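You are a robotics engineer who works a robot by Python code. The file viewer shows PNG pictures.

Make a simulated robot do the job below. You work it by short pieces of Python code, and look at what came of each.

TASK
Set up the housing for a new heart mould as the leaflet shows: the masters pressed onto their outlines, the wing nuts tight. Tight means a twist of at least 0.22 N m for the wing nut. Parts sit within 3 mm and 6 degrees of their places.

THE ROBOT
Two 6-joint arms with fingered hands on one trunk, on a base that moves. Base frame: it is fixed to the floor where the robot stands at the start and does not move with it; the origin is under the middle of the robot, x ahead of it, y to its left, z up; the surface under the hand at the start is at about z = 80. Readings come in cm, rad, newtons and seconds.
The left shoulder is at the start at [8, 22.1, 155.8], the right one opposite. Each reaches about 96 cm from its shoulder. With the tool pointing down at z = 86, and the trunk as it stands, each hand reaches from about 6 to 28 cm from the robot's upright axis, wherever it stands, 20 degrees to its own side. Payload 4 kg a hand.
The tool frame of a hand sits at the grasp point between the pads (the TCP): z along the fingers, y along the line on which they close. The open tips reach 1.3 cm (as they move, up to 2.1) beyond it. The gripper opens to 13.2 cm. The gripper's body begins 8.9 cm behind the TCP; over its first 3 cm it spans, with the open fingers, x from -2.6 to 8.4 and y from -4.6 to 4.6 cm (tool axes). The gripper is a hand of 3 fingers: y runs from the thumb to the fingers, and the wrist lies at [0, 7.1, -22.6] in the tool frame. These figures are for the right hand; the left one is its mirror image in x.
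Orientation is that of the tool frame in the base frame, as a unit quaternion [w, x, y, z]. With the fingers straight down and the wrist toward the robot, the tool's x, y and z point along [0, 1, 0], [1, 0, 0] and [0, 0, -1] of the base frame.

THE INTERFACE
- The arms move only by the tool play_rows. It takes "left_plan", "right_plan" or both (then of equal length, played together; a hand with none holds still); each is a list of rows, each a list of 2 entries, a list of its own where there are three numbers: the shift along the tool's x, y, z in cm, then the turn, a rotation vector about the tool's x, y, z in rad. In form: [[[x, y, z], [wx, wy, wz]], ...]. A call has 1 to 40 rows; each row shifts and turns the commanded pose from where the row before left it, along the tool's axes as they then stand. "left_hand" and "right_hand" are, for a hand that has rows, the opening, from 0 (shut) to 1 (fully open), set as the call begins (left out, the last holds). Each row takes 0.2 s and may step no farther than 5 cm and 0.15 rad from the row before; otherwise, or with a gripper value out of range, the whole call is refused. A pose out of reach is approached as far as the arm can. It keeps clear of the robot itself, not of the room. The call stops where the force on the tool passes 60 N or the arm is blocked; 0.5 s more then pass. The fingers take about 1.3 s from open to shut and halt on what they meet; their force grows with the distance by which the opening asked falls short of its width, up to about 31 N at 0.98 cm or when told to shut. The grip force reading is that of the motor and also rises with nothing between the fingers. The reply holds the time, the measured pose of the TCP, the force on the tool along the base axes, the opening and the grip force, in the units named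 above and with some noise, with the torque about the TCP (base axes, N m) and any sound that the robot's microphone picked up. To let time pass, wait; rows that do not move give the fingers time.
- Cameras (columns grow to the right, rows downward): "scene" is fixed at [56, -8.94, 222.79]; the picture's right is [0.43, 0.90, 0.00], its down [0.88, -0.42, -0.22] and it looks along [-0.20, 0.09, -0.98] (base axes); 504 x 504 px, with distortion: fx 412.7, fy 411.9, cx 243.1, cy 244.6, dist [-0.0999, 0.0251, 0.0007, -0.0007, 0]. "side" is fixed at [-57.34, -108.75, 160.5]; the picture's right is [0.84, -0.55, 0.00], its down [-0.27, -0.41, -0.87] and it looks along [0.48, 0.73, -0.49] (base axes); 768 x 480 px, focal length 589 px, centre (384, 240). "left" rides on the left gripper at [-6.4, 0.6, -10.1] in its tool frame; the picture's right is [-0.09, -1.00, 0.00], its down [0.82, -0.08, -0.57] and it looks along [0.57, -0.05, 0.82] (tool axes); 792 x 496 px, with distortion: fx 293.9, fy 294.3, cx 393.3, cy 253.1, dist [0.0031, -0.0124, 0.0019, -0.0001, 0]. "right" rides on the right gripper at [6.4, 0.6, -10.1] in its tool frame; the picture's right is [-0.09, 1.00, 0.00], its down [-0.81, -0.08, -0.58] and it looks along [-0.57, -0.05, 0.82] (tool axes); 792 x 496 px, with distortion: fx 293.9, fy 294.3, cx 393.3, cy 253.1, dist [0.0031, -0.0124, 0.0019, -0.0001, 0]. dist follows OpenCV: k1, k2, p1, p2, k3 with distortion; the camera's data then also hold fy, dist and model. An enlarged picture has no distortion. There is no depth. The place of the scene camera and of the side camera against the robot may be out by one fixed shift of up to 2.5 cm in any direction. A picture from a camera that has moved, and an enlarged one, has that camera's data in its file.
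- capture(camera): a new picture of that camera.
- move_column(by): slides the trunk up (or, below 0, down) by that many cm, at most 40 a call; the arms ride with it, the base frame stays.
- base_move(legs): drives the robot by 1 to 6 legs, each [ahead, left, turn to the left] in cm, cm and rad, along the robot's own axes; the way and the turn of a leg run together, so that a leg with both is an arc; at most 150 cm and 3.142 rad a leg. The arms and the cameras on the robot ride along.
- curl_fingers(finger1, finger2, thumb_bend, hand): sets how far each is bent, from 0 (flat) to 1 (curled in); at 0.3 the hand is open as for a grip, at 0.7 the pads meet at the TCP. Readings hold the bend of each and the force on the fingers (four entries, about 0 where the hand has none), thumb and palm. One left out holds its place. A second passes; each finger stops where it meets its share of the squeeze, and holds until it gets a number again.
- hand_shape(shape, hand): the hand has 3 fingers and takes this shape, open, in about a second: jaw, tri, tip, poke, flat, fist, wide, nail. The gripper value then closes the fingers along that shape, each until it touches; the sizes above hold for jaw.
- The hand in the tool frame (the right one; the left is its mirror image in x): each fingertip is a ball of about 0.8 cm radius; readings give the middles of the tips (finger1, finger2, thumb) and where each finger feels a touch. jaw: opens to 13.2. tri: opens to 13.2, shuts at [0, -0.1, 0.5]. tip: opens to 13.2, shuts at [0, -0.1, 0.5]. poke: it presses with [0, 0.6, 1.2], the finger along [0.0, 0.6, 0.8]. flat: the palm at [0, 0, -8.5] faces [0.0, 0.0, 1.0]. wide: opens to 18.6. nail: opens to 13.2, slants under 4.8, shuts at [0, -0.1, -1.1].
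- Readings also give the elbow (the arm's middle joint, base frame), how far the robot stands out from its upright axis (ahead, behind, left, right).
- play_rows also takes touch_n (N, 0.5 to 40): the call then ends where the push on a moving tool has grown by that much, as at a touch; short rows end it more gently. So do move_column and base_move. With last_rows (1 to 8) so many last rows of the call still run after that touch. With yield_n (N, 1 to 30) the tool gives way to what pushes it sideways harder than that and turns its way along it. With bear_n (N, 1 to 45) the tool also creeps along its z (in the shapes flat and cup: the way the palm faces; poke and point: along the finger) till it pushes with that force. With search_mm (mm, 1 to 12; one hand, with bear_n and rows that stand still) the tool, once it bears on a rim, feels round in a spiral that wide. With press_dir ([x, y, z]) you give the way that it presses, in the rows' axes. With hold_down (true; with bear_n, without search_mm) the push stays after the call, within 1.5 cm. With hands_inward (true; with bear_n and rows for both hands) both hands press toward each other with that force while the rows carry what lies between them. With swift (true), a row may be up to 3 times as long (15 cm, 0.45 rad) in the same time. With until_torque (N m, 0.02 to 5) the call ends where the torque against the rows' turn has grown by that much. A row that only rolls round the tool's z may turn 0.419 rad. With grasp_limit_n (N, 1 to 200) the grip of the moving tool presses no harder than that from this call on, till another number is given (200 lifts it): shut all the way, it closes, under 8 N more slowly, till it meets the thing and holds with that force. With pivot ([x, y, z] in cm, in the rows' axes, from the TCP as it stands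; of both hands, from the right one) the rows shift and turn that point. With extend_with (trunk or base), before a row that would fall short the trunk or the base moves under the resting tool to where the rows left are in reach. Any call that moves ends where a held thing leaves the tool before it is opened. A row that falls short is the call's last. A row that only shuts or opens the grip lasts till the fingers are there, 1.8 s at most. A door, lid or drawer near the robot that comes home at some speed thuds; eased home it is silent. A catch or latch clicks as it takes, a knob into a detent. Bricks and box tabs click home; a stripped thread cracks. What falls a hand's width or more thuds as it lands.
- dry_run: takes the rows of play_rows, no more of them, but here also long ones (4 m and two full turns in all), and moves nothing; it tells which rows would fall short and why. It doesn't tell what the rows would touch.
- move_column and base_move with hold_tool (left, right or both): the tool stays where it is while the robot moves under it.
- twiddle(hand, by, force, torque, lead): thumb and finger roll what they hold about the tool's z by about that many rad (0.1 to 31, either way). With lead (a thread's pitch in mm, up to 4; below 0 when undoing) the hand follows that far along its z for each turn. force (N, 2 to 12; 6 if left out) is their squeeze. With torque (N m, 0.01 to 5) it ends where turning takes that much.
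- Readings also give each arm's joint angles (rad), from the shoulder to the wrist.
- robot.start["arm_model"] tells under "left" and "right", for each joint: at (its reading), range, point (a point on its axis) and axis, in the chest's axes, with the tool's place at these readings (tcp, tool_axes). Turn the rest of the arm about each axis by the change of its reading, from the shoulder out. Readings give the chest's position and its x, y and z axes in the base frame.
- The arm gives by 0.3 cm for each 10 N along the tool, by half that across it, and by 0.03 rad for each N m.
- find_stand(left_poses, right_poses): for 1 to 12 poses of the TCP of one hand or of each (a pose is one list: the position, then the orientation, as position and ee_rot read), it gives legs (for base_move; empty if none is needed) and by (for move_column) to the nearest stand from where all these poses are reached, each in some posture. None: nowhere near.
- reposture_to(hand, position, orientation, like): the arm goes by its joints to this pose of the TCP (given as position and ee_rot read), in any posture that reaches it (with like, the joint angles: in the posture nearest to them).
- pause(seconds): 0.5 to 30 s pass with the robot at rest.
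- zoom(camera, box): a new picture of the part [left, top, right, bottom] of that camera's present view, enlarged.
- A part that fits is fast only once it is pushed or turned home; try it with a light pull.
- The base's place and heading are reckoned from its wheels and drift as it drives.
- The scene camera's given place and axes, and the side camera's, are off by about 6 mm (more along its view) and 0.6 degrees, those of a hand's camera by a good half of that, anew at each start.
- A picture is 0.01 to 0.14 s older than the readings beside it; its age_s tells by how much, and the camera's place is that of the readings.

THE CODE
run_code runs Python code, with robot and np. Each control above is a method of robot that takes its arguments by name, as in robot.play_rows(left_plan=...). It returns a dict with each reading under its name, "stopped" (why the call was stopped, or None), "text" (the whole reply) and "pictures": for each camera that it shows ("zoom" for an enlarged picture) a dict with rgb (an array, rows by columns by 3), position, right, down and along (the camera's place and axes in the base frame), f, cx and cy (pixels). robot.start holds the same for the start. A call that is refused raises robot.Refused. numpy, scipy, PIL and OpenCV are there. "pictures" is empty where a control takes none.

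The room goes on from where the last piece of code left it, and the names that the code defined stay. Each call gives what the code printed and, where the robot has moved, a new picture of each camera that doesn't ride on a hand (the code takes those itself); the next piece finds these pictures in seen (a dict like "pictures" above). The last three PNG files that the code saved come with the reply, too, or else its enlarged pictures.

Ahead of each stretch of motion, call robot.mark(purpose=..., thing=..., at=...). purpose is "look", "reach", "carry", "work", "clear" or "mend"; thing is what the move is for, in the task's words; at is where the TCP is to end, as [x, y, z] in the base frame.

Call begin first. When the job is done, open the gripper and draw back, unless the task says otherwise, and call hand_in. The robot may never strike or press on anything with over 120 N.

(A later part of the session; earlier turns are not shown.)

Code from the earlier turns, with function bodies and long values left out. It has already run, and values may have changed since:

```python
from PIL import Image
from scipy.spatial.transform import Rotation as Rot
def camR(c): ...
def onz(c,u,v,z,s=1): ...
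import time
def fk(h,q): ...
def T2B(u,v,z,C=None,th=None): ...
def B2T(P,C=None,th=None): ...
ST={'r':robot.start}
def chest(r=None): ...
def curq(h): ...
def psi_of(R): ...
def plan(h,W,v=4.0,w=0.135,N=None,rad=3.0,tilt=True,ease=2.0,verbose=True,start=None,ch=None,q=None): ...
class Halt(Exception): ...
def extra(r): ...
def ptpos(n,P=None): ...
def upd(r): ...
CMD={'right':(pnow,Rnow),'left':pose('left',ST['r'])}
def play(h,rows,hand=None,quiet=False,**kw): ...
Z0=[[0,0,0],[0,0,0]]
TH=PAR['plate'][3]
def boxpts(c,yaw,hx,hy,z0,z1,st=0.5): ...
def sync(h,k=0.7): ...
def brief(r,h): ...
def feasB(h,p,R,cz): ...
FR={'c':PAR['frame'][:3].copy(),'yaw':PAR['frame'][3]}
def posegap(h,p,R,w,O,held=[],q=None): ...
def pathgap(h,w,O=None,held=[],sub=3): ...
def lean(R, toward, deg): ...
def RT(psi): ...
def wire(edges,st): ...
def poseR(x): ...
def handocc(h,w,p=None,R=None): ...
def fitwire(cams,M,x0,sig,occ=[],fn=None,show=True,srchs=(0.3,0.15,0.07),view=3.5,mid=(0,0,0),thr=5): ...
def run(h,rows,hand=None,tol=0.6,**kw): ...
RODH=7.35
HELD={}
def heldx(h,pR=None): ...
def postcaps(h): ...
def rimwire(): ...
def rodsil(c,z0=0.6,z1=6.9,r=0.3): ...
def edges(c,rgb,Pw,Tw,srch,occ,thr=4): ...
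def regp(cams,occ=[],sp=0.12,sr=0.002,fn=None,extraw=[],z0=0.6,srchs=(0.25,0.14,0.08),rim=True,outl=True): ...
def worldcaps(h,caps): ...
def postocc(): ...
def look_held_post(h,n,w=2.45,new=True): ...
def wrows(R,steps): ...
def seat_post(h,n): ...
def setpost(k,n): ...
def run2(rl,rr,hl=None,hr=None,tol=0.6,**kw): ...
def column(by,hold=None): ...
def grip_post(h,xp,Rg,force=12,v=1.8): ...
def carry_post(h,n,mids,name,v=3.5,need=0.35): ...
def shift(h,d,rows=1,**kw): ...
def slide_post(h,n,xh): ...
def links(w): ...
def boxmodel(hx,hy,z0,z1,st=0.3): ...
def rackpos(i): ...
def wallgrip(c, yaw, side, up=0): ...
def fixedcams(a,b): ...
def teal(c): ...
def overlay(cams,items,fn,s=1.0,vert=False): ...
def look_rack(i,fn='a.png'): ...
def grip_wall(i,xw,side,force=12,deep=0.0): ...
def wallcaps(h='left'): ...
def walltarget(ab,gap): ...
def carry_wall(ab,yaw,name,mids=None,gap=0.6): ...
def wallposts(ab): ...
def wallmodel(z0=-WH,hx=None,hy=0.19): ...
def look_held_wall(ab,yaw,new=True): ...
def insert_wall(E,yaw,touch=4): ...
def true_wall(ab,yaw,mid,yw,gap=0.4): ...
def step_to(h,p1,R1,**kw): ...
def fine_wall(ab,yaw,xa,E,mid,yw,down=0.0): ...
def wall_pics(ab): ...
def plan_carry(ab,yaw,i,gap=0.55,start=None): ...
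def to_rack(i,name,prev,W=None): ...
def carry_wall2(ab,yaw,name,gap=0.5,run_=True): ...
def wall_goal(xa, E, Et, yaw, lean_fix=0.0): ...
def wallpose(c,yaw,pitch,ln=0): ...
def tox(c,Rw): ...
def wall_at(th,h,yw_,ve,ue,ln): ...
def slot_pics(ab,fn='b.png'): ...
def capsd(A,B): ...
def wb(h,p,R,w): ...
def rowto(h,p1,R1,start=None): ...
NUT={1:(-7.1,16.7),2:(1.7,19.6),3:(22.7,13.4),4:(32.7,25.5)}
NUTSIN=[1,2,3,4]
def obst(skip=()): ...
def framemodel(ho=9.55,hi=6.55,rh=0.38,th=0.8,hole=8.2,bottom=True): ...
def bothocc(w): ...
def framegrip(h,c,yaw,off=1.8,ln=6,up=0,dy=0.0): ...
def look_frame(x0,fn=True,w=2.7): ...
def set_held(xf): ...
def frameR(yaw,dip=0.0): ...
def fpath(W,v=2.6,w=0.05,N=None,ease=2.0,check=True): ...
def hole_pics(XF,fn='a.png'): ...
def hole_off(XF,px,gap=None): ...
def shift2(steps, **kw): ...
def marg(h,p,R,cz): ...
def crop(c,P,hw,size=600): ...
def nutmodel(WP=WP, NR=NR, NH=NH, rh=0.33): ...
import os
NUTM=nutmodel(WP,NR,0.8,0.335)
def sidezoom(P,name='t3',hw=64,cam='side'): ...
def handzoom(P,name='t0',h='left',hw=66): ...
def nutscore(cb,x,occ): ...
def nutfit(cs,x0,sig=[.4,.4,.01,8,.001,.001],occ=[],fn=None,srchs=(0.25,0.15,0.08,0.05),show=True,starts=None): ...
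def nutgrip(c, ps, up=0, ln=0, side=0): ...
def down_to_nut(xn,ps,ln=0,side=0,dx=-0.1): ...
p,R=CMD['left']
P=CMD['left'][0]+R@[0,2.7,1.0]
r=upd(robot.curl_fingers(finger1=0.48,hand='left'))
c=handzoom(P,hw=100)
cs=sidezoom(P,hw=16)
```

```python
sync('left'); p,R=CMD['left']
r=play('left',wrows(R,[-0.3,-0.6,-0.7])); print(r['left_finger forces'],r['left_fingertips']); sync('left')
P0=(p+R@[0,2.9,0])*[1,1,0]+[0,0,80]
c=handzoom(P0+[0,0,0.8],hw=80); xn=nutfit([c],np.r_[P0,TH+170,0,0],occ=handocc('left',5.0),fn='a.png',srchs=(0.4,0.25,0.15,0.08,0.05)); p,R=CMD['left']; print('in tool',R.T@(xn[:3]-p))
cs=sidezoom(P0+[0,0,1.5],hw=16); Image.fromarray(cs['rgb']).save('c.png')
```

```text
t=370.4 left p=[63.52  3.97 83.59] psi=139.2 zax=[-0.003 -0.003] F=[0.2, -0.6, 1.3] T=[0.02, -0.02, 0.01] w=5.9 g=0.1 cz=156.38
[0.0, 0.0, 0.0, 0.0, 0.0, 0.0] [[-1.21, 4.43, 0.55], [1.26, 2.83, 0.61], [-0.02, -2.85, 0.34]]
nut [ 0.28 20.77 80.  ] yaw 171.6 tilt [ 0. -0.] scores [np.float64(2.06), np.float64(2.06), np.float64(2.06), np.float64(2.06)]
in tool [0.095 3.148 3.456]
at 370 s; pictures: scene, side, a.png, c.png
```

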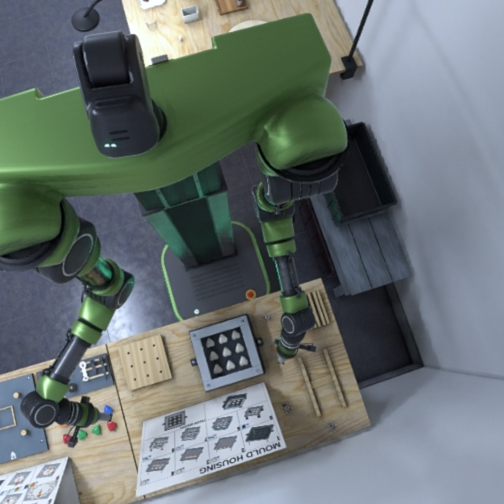

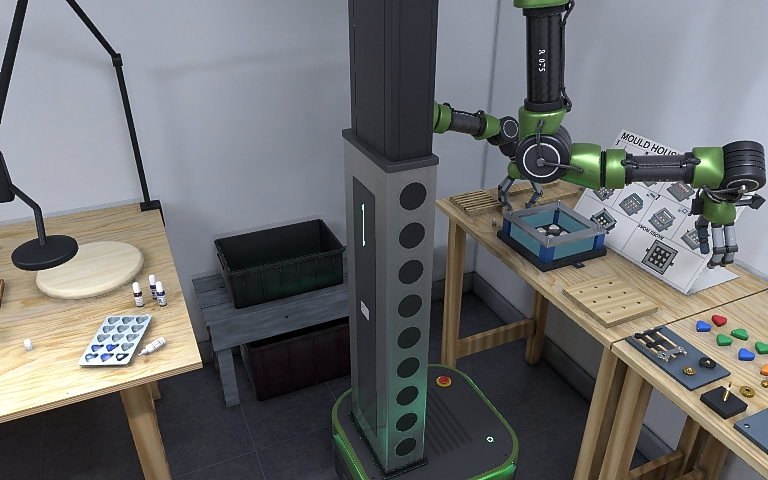

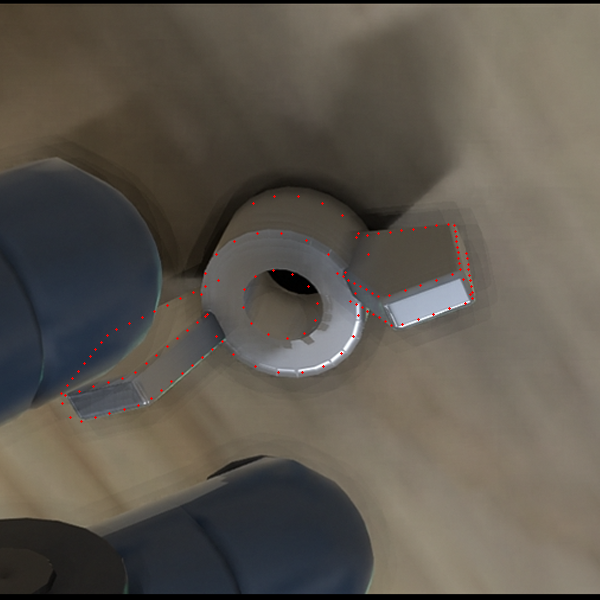

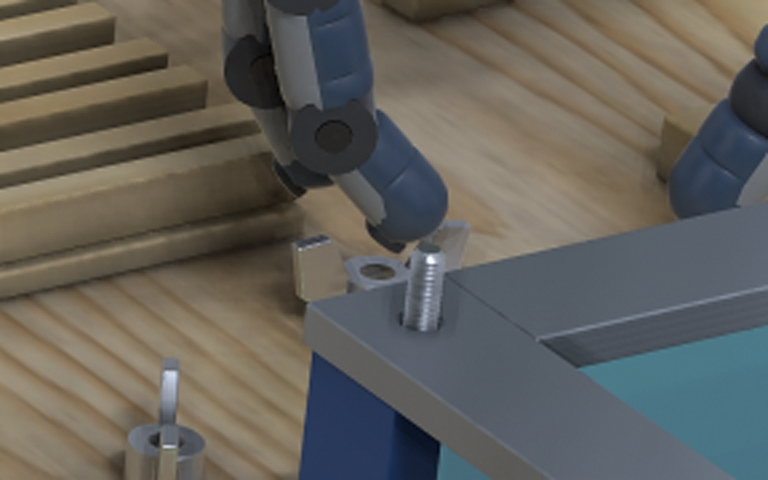

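```python
RACK=np.vstack([boxpts(T2B(-4.77,30.3,0),TH,5.9,6.1,80.2,82.4,0.5)])
REST=np.vstack([boxpts(T2B(19.0,27.8+s*4.5,0),FR['yaw']+1,10.2,0.6,80.2,81.4,0.5) for s in(1,-1)])
_obst2=obst
def obst(skip=()):
    O=_obst2(skip); O['rackb']=RACK; O['rest']=REST; return O
def endgrip(c,wing,f,up=0,tow=None,deg=0):
    # pinch of the wing ends; f=-1: the finger on the camera's side, +1: the other; wing: table direction of the finger's wing
    R=RT(wing-14.2*f); d=np.array([np.cos(np.radians(wing+TH)),np.sin(np.radians(wing+TH)),0])
    if deg: R=lean(R,tow,deg)
    return np.array(c)+[0,0,1.17+up]-R@[0.6*f,-0.03,0.45],R
NUT[2]=B2T(xn[:3])[:2]; wing=xn[3]-TH-180; f=-1
pg,Rg=endgrip(xn[:3],wing,f); print({k:round(v,1) for k,v in posegap('left',pg,Rg,4.1,obst(('nuts',))).items() if v<5},feasB('left',pg,Rg,156.4))
pl,Rl=endgrip(xn[:3],wing,f,up=2.1); p,R=CMD['left']
Rm=RT(75)
rows=plan('left',[((p+pl)/2+[0,0,0.5],Rm,1.5),(pl,Rl)],start=(p,R),w=0.145); print(pathgap('left',4.1))
robot.mark(purpose='reach',thing='first wing nut',at=pg.round(1).tolist())
run('left',rows,hand=4.1/13.2); time.sleep(0.4); sync('left'); print(ST['r']['left_fingertips'])
c=handzoom(xn[:3]+[0,0,0.8],hw=72); xn=nutfit([c],xn,occ=handocc('left',4.1),fn='a.png'); p,R=CMD['left']; print('in tool',R.T@(xn[:3]-p))
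```

```text
{'rackb': np.float64(1.4), 'rest': np.float64(3.3)} rel10:0.08/j4/e1.20
left rows 19 tilt 2.9 margins [1.79 0.89 1.02 2.13 0.01 0.65] ikerr 0.0 maxdq 0.18
{'nuts': (0.35, 1.3), 'rackb': (0.57, 10.7), 'rest': (3.95, 15.0)}
t=374.8 left p=[61.01  6.57 83.81] psi=-3.4 zax=[0.001 0.001] F=[0.2, -1.5, 0.2] T=[-0.02, 0.0, 0.02] w=4.14 g=0.1 cz=156.45
[[-1.17, 2.74, 0.46], [1.26, 2.83, 0.61], [-0.04, -2.99, 0.36]]
nut [ 0.33 20.96 80.  ] yaw 171.8 tilt [-0. -0.] scores [np.float64(1.93), np.float64(1.92), np.float64(1.92), np.float64(1.9)]
in tool [-0.449 -0.022  3.778]
at 375 s; pictures: scene, side, a.png
```

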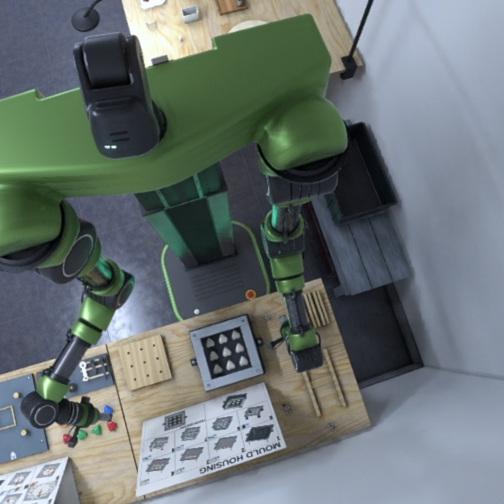

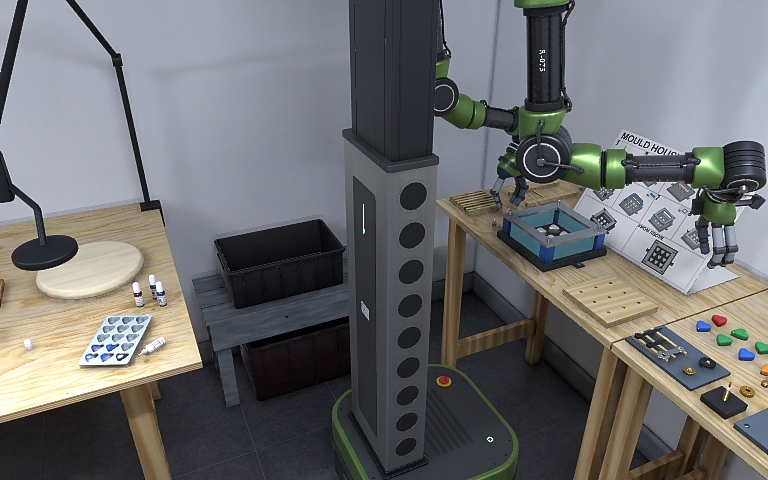

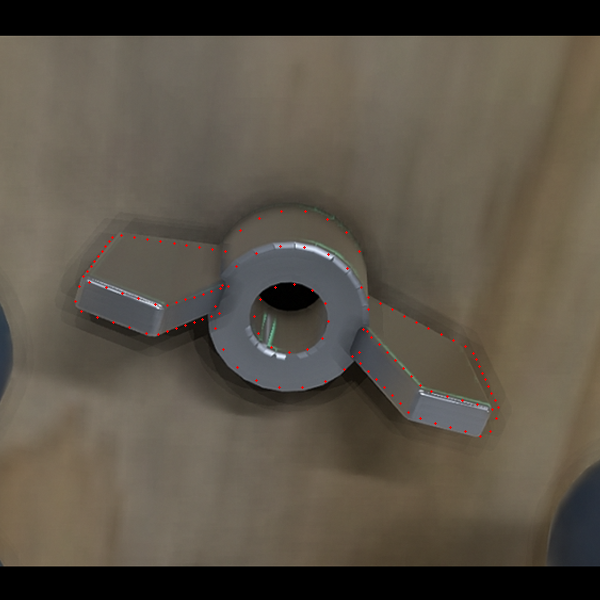

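```python
def down_to_nut(xn,wing,f,tow=None,deg=0,dx=-0.1,dzz=0.0):
    pg,Rg=endgrip(np.r_[xn[:2],80.0],wing,f,tow=tow,deg=deg); pg=pg+Rg[:,0]*dx+[0,0,dzz]; p,R=CMD['left']; d=pg-p; print('move',d.round(2))
    lat=d*[1,1,0]; H=-d[2]; st=[(0.7,0.2),(0.3,0.4),(0,0.48),(0,0.45),(0,0.3)]; rest=H-sum(s for _,s in st); st+=[(0,rest*0.65),(0,rest*0.35)]
    r=play('left',[[(R.T@(lat*a-[0,0,s])).tolist(),[0,0,0]] for a,s in st],touch_n=2.5); print(r['left_finger forces'],r['left_fingertips'],r.get('left_touch')); return r
r=down_to_nut(xn,wing,f)
c=handzoom(xn[:3]+[0,0,0.8],hw=100); x1=nutfit([c],xn,occ=handocc('left',4.1)); p,R=CMD['left']; it=R.T@(x1[:3]-p); print('in tool',it)
Image.fromarray(c['rgb']).save('b.png')
if abs(it[0]-0.1+0.6)<0.2 and abs(it[1])<0.25:
    r=play('left',[Z0],hand=2.55/13.2,grasp_limit_n=10); print(r['left_finger forces'],r['left_fingertips'],r.get('left_touch'))
    c1=handzoom(xn[:3]+[0,0,0.8],'t1',hw=100); Image.fromarray(c1['rgb']).resize((1584,996),Image.BICUBIC).save('a.png')
```

```text
move [ 0.02  0.05 -2.16]
t=376.6 left p=[60.92  6.53 81.69] psi=-3.4 zax=[0.001 0.001] F=[-0.3, 0.1, -0.1] T=[0.02, 0.0, -0.01] w=4.14 g=0.1 cz=156.45
[0.0, 0.0, 0.0, 0.0, 0.0, 0.0] [[-1.17, 2.74, 0.46], [1.26, 2.83, 0.61], [-0.04, -2.99, 0.36]] None
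nut [ 0.44 20.9  80.  ] yaw 171.7 tilt [-0. -0.] scores [np.float64(2.07), np.float64(2.06), np.float64(2.05), np.float64(2.05)]
in tool [-0.563  0.071  1.619]
t=377.9 left p=[60.91  6.53 81.67] psi=-3.4 zax=[0.001 0.001] F=[0.5, -0.1, 0.1] T=[-0.04, -0.03, 0.03] w=2.83 g=10.4 cz=156.45
[6.5, 0.0, 0.0, 0.0, 6.4, 0.1] [[-1.2, 2.47, 0.49], [1.14, 1.45, 0.31], [0.04, -2.12, 0.3]] [[-1.0, 1.88, 0.38], None, [-0.15, -1.46, 0.23]]
at 378 s; pictures: scene, side, b.png, a.png
```

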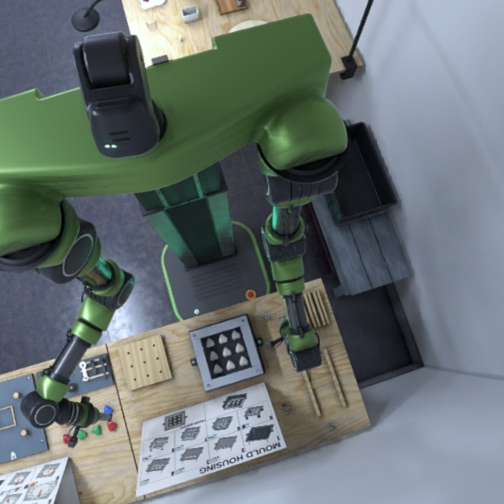

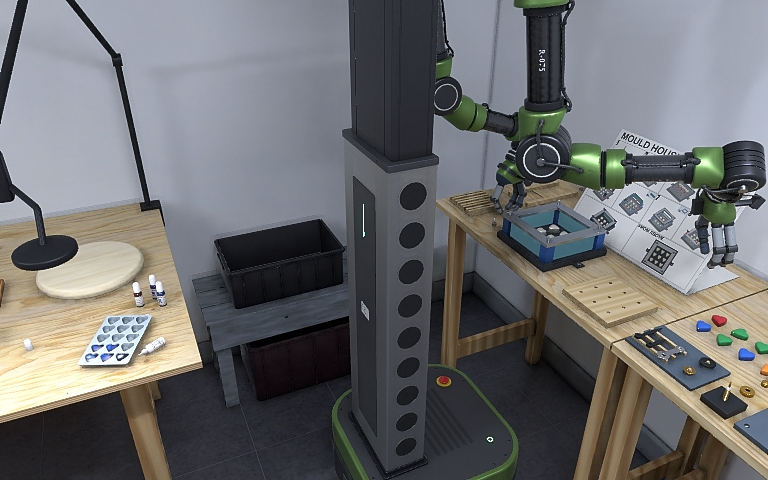

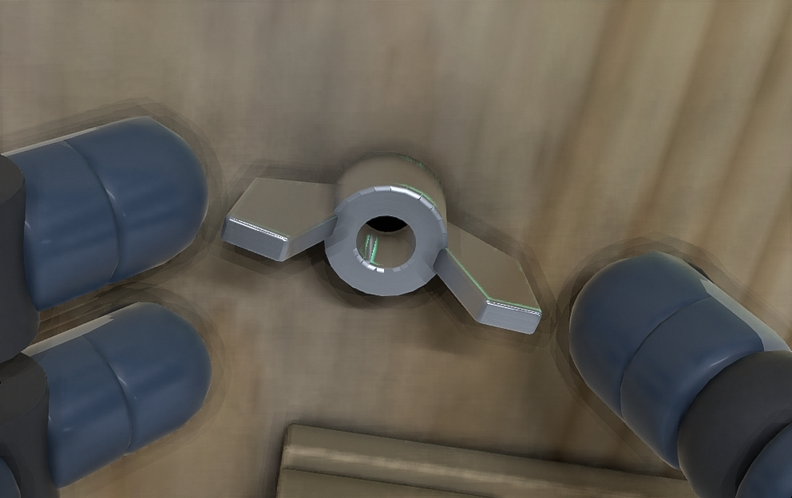

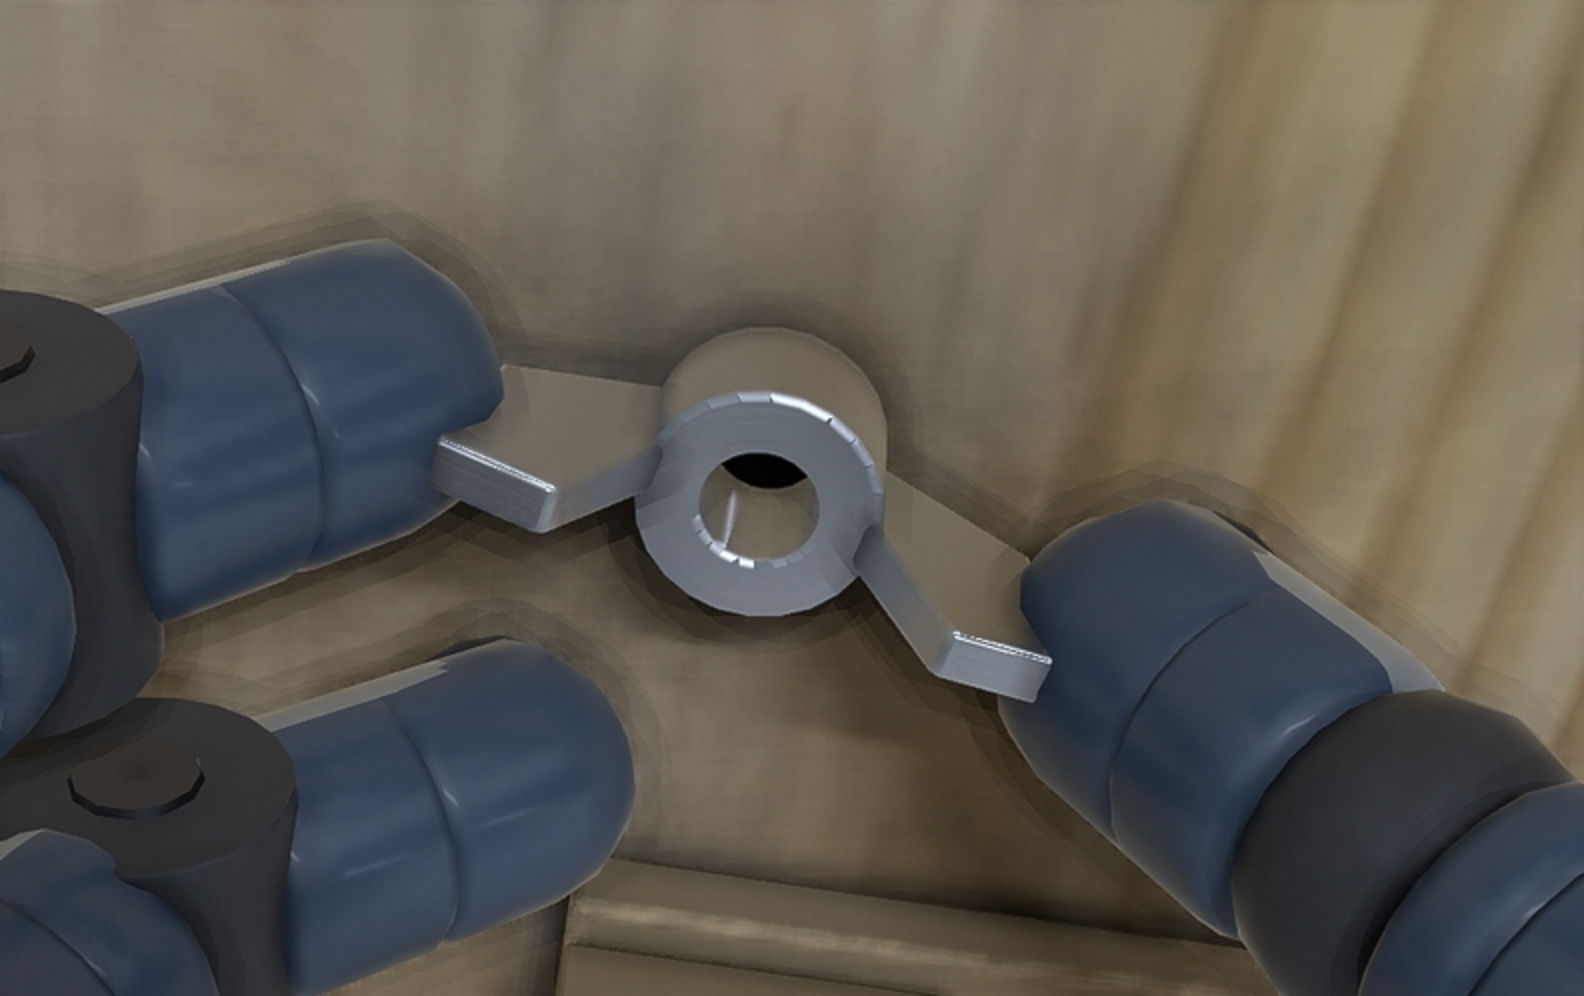

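```python
x1=nutfit([c1],x1,sig=[.3,.3,.03,5,.06,.06],occ=handocc('left',3.0)); p,R=CMD['left']; print('in tool',R.T@(x1[:3]-p))
robot.mark(purpose='carry',thing='first wing nut',at=(ptpos(('rodbot',1,-1))+[0,0,RODH+1.5]).round(1).tolist())
r=play('left',wrows(R,[-0.2,-0.45,-0.55])); print(r['left_finger forces'],r['left_fingertips'],r.get('left_touch'))
c2=handzoom(x1[:3]+[0,0,2.0],'t1',hw=100); Image.fromarray(np.vstack([c1['rgb'],c2['rgb']])).save('a.png')
cs=sidezoom(x1[:3]+[0,0,2],hw=16); 
x2=nutfit([c2],x1+[0,0,1.2,0,0,0],sig=[.3,.3,.06,5,.08,.08],occ=handocc('left',3.0),fn='b.png'); p,R=CMD['left']; print('in tool',R.T@(x2[:3]-p)); overlay([cs],[(NUTM,x2)],'c.png')
```

```text
nut [ 0.52 20.99 80.  ] yaw 168.8 tilt [-2.2  1.2] scores [np.float64(2.13), np.float64(2.13), np.float64(2.12), np.float64(2.12)]
in tool [-0.484  0.164  1.616]
t=379.3 left p=[60.87  6.58 82.86] psi=-3.4 zax=[0.001 0.001] F=[0.1, -0.3, 0.5] T=[-0.01, -0.04, -0.02] w=2.74 g=5.8 cz=156.45
[4.5, 0.0, 0.0, 0.0, 4.3, 0.0] [[-1.17, 2.3, 0.58], [1.17, 1.54, 0.38], [-0.01, -2.37, 0.31]] [[-0.97, 1.72, 0.44], None, [-0.21, -1.62, 0.16]]
nut [ 0.43 20.91 81.23] yaw 168.3 tilt [-3.4 -0.4] scores [np.float64(1.94), np.float64(1.93), np.float64(1.89), np.float64(1.85)]
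in tool [-0.551  0.066  1.588]
at 379 s; pictures: scene, side, a.png, b.png, c.png
```

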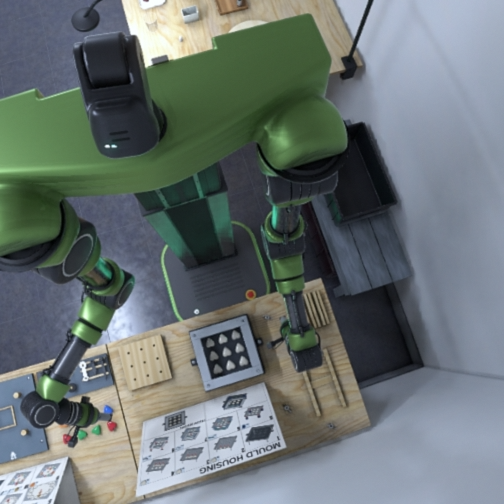

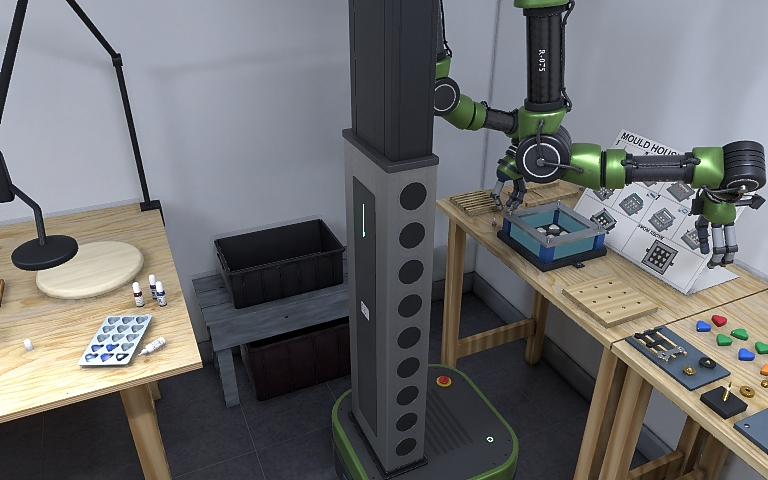

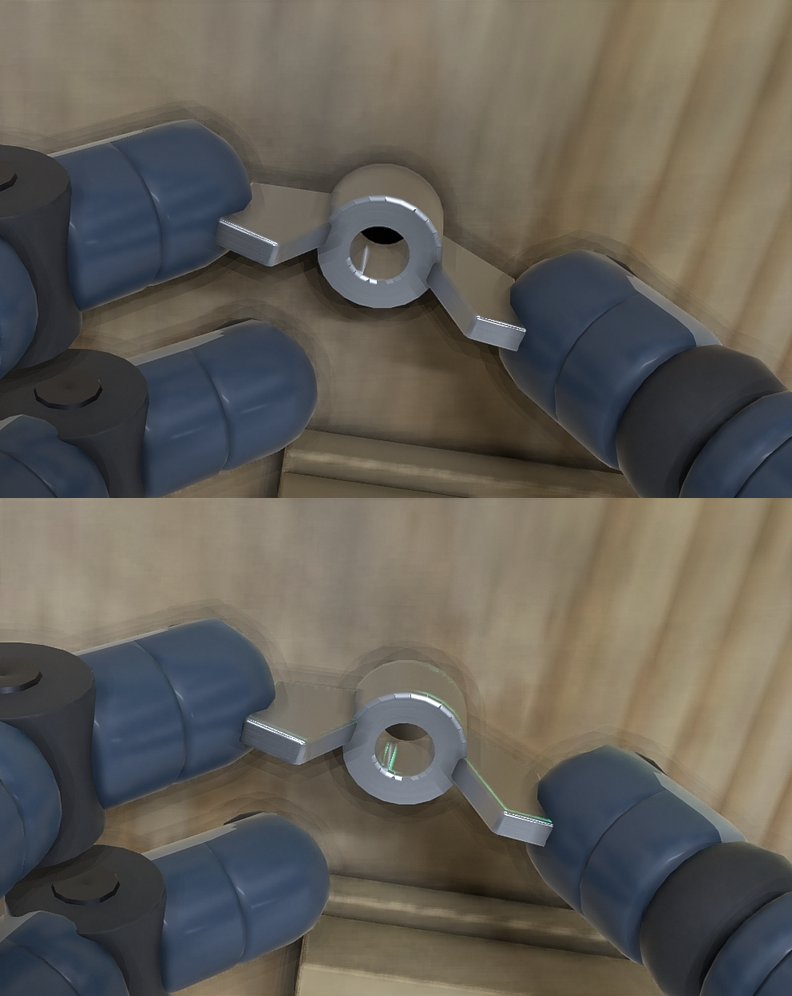

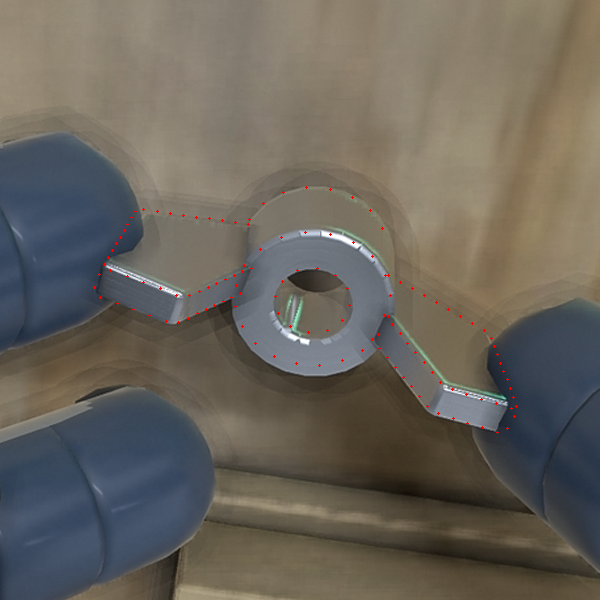

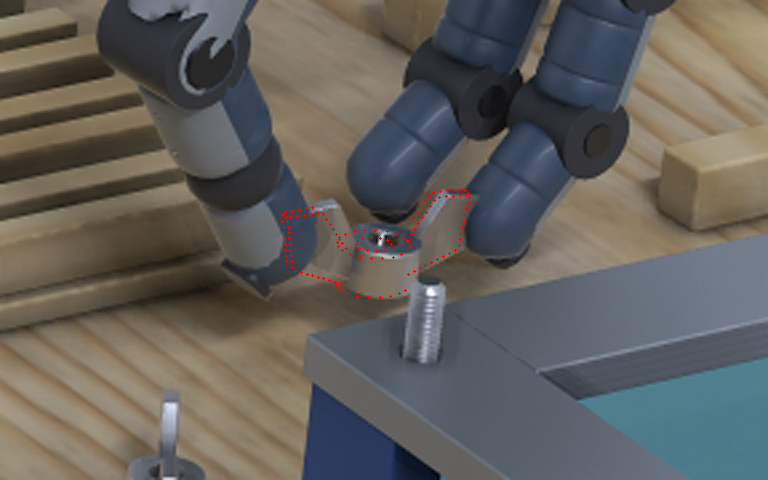

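```python
FRM2=framemodel(9.6,6.8,0.41)
cT=sidezoom(T2B(0,0,87),'t5',44,'scene'); cs=sidezoom(T2B(0,0,86))
XFR=fitwire([cT,cs],FRM2,np.r_[T2B(0,0,87.41),TH,0,0],[.2,.2,.1,.5,.005,.005],occ=handocc('left',3.0),srchs=(0.2,0.12,0.08)); print(B2T(XFR[:3]),XFR[3]-TH)
p,R=CMD['left']; HELD['left']=(R.T@(x2[:3]-p)-[0.1,0,0],R.T@poseR(np.r_[x2[:4],0,0])); print(HELD['left'][0])
RT_=lambda n:ptpos(('rodbot',)+n)+[0,0,RODH]
def nut_at(n,ps,gap):
    t,M=HELD['left']; ps0=psi_of(M.T)  # tool yaw when the nut's yaw is 0
    Rt=Rot.from_euler('z',ps+TH-ps0,degrees=True).as_matrix()@M.T
    return RT_(n)+[0,0,gap]-Rt@t,Rt
rod=(1,-1); p1,R1=nut_at(rod,60,0.55); print(p1,psi_of(R1)-TH,R1[:,2])
W=[(np.r_[p[:2],88.5],R,3),(T2B(1.5,9,92),RT(35),5),(p1+[0,0,0.9],R1,0.9),(p1,R1)]
rows=plan('left',W,start=(p,R),v=3.5); print(pathgap('left',3.0,O=obst(('nuts',)),held=[(HELD['left'][0]-[0,0,0.6],HELD['left'][0]-[0,0,0.61],0.7)]))
NUTSIN.remove(2)
r=run('left',rows); time.sleep(0.5); sync('left'); print(r['left_finger forces'],r['left_fingertips'])
c=handzoom(RT_(rod)+[0,0,0.3],hw=110); Image.fromarray(c['rgb']).resize((1584,996),Image.BICUBIC).save('a.png')
cs=sidezoom(RT_(rod)+[0,0,0.5],hw=16); Image.fromarray(cs['rgb']).resize((1229,768),Image.BICUBIC).save('c.png')
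```

```text
wire [ 57.45  -14.523  87.414  -9.043  -0.002   0.001] n [552, 680] med 0.33
[ 0.013  0.043 87.414] -0.21635615193585522
[-0.651  0.066  1.588]
[ 63.719 -23.562  91.098] 60.000000000000014 [ 0.001  0.001 -1.   ]
Traceback (most recent call last):
  File "code11", line 47, in autotilt
    R2=Rot.from_rotvec(ax*til[:,None])*R; Q=along(h,P,R2,q=q,ch=ch); need=want-(2.007-np.abs(Q[:,4]))
                                            ~~~~~^^^^^^^^^^^^^^^^^^
  File "code11", line 40, in along
    q,e=ik(h,cR.T@(p-cp),cR.T@r,q); out.append(np.r_[q,e])
        ~~^^^^^^^^^^^^^^^^^^^^^^^^
  File "code7", line 23, in ik
    P,R,pts,axs=fk(h,q)
                ~~^^^^^
  File "code7", line 18, in fk
    Ri=rod(ax,q[k]-m['at'][i]); t=R@(p-Ri@p)+t; R=R@Ri
TypeError: 'tuple' object is not callable
at 379 s; pictures: 849_zoom.png, 850_zoom.png
```

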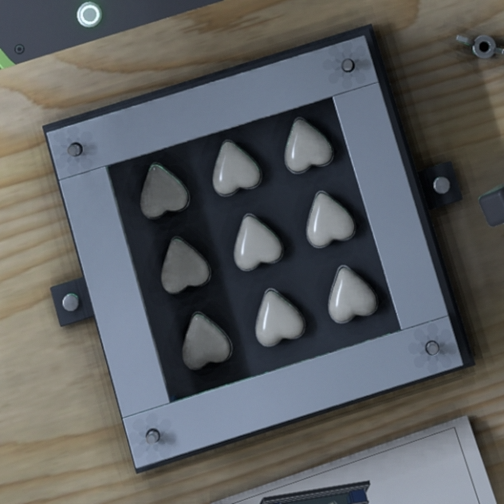

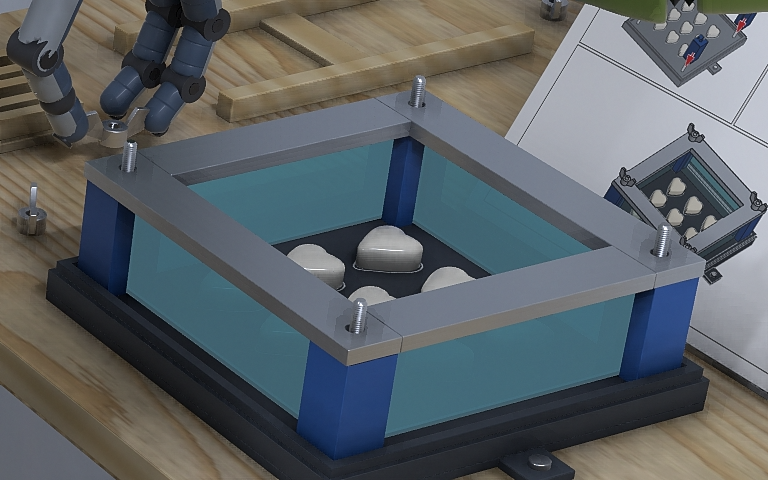

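```python
def rod(ax,a): ax=np.array(ax,float); return Rot.from_rotvec(ax/np.linalg.norm(ax)*a).as_matrix()
print(Rot.from_matrix((chest()[1]@fk('left',curq('left'))[1]).T@CMD['left'][1]).magnitude(),chest()[0]+chest()[1]@fk('left',curq('left'))[0]-CMD['left'][0])
rn=(1,-1); p,R=CMD['left']; p1,R1=nut_at(rn,100,0.55)
W=[(np.r_[p[:2],88.5],lean(RT(25),180,3),3),(T2B(1.5,9,92),RT(62),5),(p1+[0,0,0.9],R1,0.9),(p1,R1)]
rows=plan('left',W,start=(p,R),v=3.5); gp=pathgap('left',3.0,O=obst(('nuts',)),held=[(HELD['left'][0]-[0,0,0.6],HELD['left'][0]-[0,0,0.61],0.7)]); print(gp)
if min(v[0] for v in gp.values())<0.3: raise Halt('gap')
NUTSIN.remove(2)
r=run('left',rows); time.sleep(0.5); sync('left'); print(r['left_finger forces'],r['left_fingertips'])
c=handzoom(RT_(rn)+[0,0,0.3],hw=110); Image.fromarray(c['rgb']).resize((1584,996),Image.BICUBIC).save('a.png')
cs=sidezoom(RT_(rn)+[0,0,0.5],hw=16); Image.fromarray(cs['rgb']).resize((1229,768),Image.BICUBIC).save('c.png')
```

```text
0.003900821991679161 [-0.373  0.199  0.197]
left rows 14 tilt 5.3 margins [1.22 1.02 0.94 2.17 0.05 0.79] ikerr 0.01 maxdq 0.19
{'rods': (0.44, 14.0), 'frame': (2.05, 14.0), 'post1': (2.8, 14.0), 'walls': (2.9, 14.0), 'rackb': (1.05, 0.3)}
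t=382.7 left p=[ 63.69 -23.79  91.02] psi=91.4 zax=[-0.     0.006] F=[-0.1, 1.2, 0.4] T=[0.0, -0.01, -0.01] w=2.73 g=5.9 cz=156.46
[4.2, 0.0, 0.0, 0.0, 4.2, 0.1] [[-1.17, 2.3, 0.58], [1.17, 1.54, 0.38], [-0.01, -2.37, 0.31]]
at 383 s; pictures: scene, side, a.png, c.png
```

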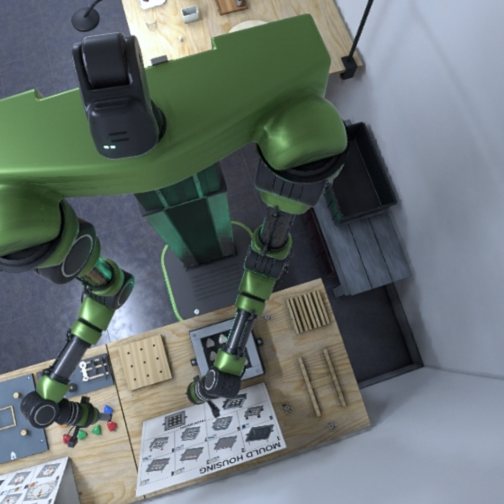

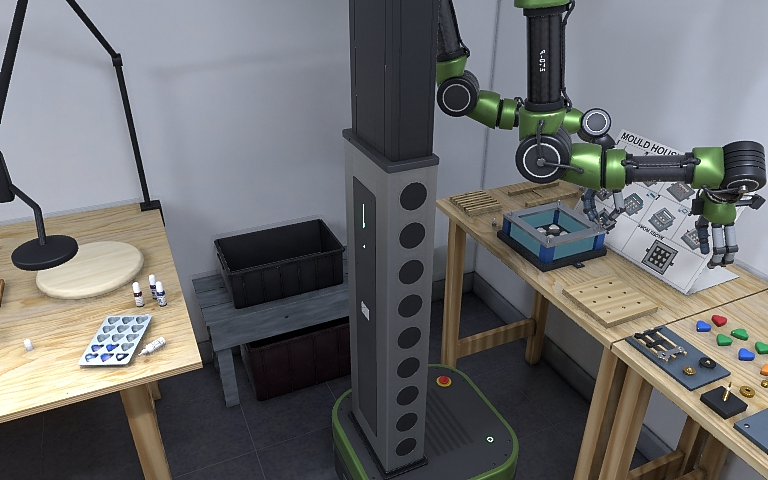

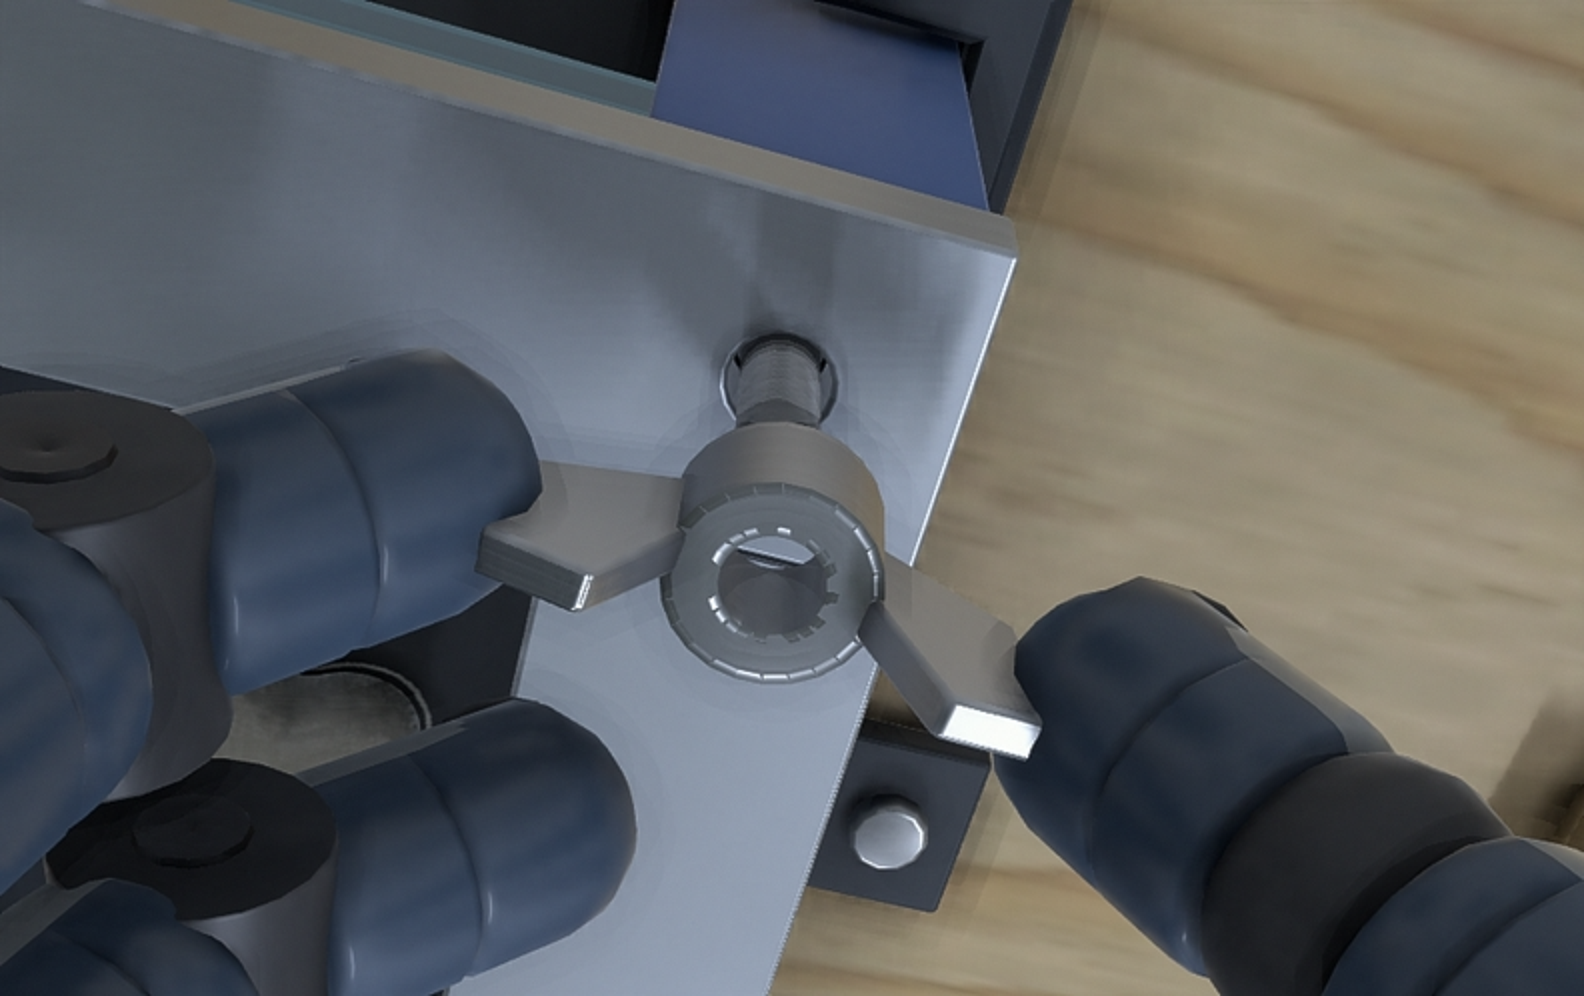

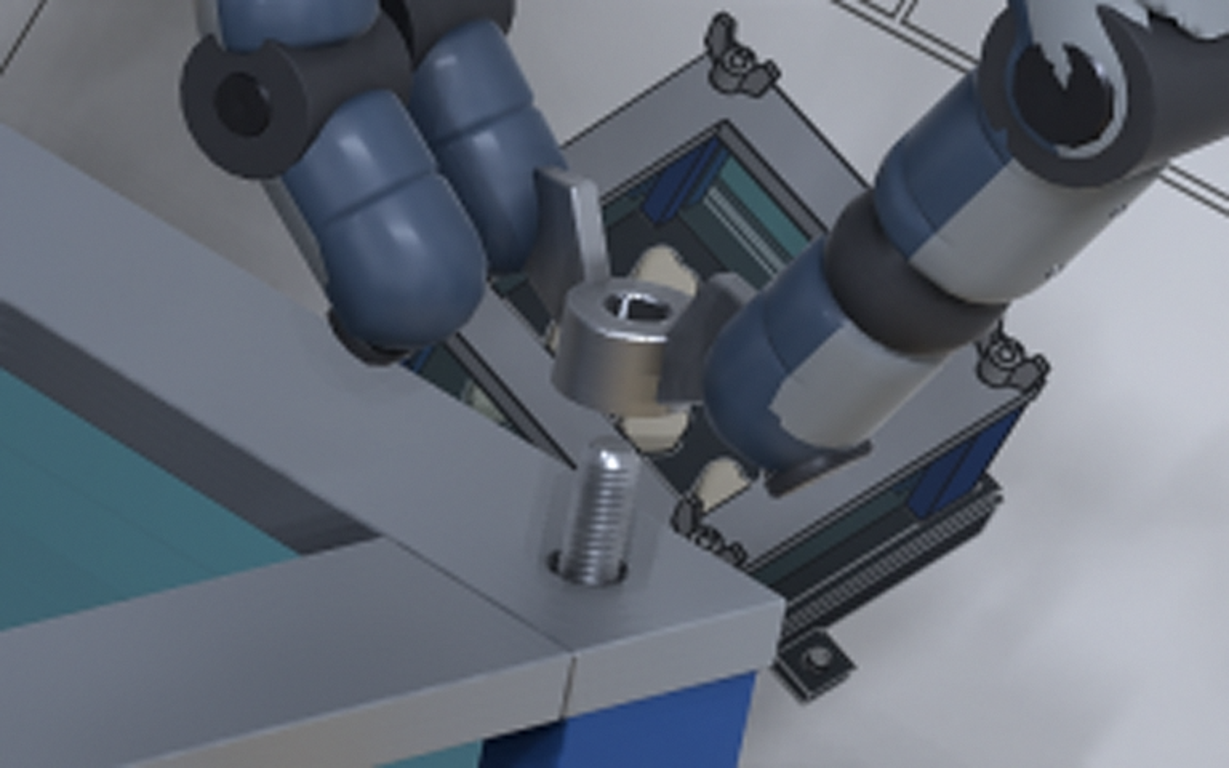

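```python
def rodwire(c,n):
    # the rod's outline above the frame as this camera sees it, in the frame's axes
    b=ptpos(('rodbot',)+n); v=np.array(c['position'])-b; v[2]=0; v/=np.linalg.norm(v); s=np.cross([0,0,1.],v); Rf=poseR(XFR); tf=lambda P:Rf.T@(P-XFR[:3]); vn=Rf.T@v
    E=[(tf(b+k*s*0.3+[0,0,5.85]),tf(b+k*s*0.3+[0,0,RODH-0.15]),vn,vn) for k in(1,-1)]
    return wire(E,0.08)
def regframe(c,n,occ,sp=0.25):
    M=[np.vstack(x) for x in zip(framemodel(9.6,6.8,0.41),rodwire(c,n))]
    x=fitwire([c],M,XFR,[sp,sp,0.1,0.4,.004,.004],occ=occ,srchs=(0.3,0.15,0.08,0.05),show=False)
    Q=poseR(XFR)@poseR(x).T; d=dict(c); Rc=Q@camR(c); d.update(position=XFR[:3]+Q@(np.array(c['position'])-x[:3]),right=Rc[:,0],down=Rc[:,1],along=Rc[:,2])
    return d,M
def nutocc(x): 
    R=poseR(x); return [(x[:3]+R@[0,0,0.25],x[:3]+R@[0,0,0.6],0.72),(x[:3]+R@[-1.4,0,1.05],x[:3]+R@[1.4,0,1.05],0.55)]
def look_nut(n,w=3.0,x0=None,sig=[.3,.3,.25,5,.05,.05]):
    x0=heldx('left') if x0 is None else x0; occ=handocc('left',w)
    c=handzoom(RT_(n)+[0,0,0.3],hw=110); cs=sidezoom(RT_(n)+[0,0,0.3],hw=16)
    c2,M1=regframe(c,n,occ+nutocc(x0)); cs2,M2=regframe(cs,n,occ+nutocc(x0),0.1)
    print('reg',(c2['position']-c['position']).round(2),(onz(cs2,384,240,88)-onz(cs,384,240,88)).round(2))
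    x=nutfit([c2,cs2],x0,sig=sig,occ=occ); d=B2T(x[:3])-B2T(RT_(n)); print('nut minus rod tip (u,v,z)',d.round(3))
    ims=[]
    for cc,M in((c2,M1),(cs2,M2)):
        cc=crop(cc,RT_(n)+[0,0,0.3],2.6,760); overlay([cc],[(NUTM,x),(M,XFR)],'tmp_.png'); ims.append(np.array(Image.open('tmp_.png')))
    os.remove('tmp_.png'); Image.fromarray(np.hstack(ims)).save('a.png')
    return x,d
xh,dn=look_nut(rn)
```

```text
reg [ 0.07 -0.12  0.08] [ 0.   -0.01  0.  ]
nut [ 8.17 -8.2  89.56] yaw -96.7 tilt [ 0.2 -1.8] scores [np.float64(2.0), np.float64(1.99), np.float64(1.98), np.float64(1.94)]
nut minus rod tip (u,v,z) [-0.021 -0.003  0.599]
at 383 s; pictures: a.png
```

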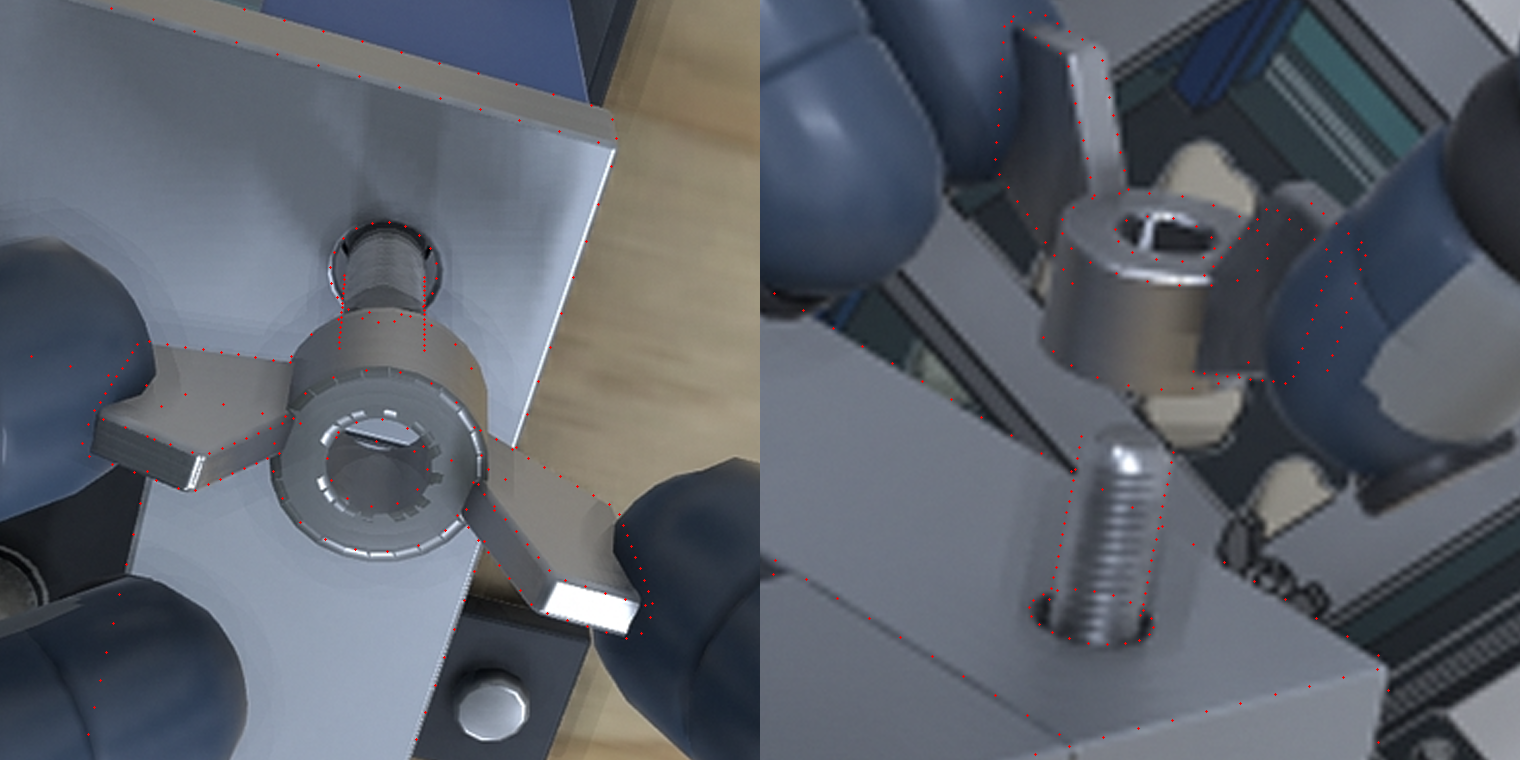

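```python
p,R=CMD['left']; HELD['left']=(R.T@(xh[:3]-p),R.T@poseR(xh)); z0=p[2]
r=play('left',wrows(R,[0.2,0.2,0.12,0.1]+[0.08]*9),touch_n=1.5); print(z0-CMD['left'][0][2],r['left_finger forces'],r['left_fingertips'],r['left_touch'])
xh,dn=look_nut(rn)
```

```text
t=385.0 left p=[ 63.67 -24.06  90.31] psi=91.3 zax=[-0.     0.006] F=[0.3, 0.2, 1.6] T=[0.01, -0.04, 0.03] w=2.65 g=5.3 cz=156.41
    ["stopped in row 9 (left hand): the force on the tool changed by as much as was asked; the commanded pose now lies on the row's line, as far along as the tool got"]
0.7364069918641718 [4.5, 0.1, 0.0, 0.0, 4.2, 0.0] [[-1.19, 2.23, 0.52], [1.17, 1.54, 0.38], [0.0, -2.3, 0.37]] [[-0.98, 1.67, 0.38], None, [-0.14, -1.53, 0.29]]
reg [-0.06 -0.14  0.1 ] [ 0.01 -0.    0.  ]
nut [ 8.09 -8.44 88.9 ] yaw -96.4 tilt [-0.3 -1.1] scores [np.float64(2.01), np.float64(2.01), np.float64(2.0), np.float64(1.99)]
nut minus rod tip (u,v,z) [-0.107 -0.251 -0.059]
at 385 s; pictures: scene, side, a.png
```

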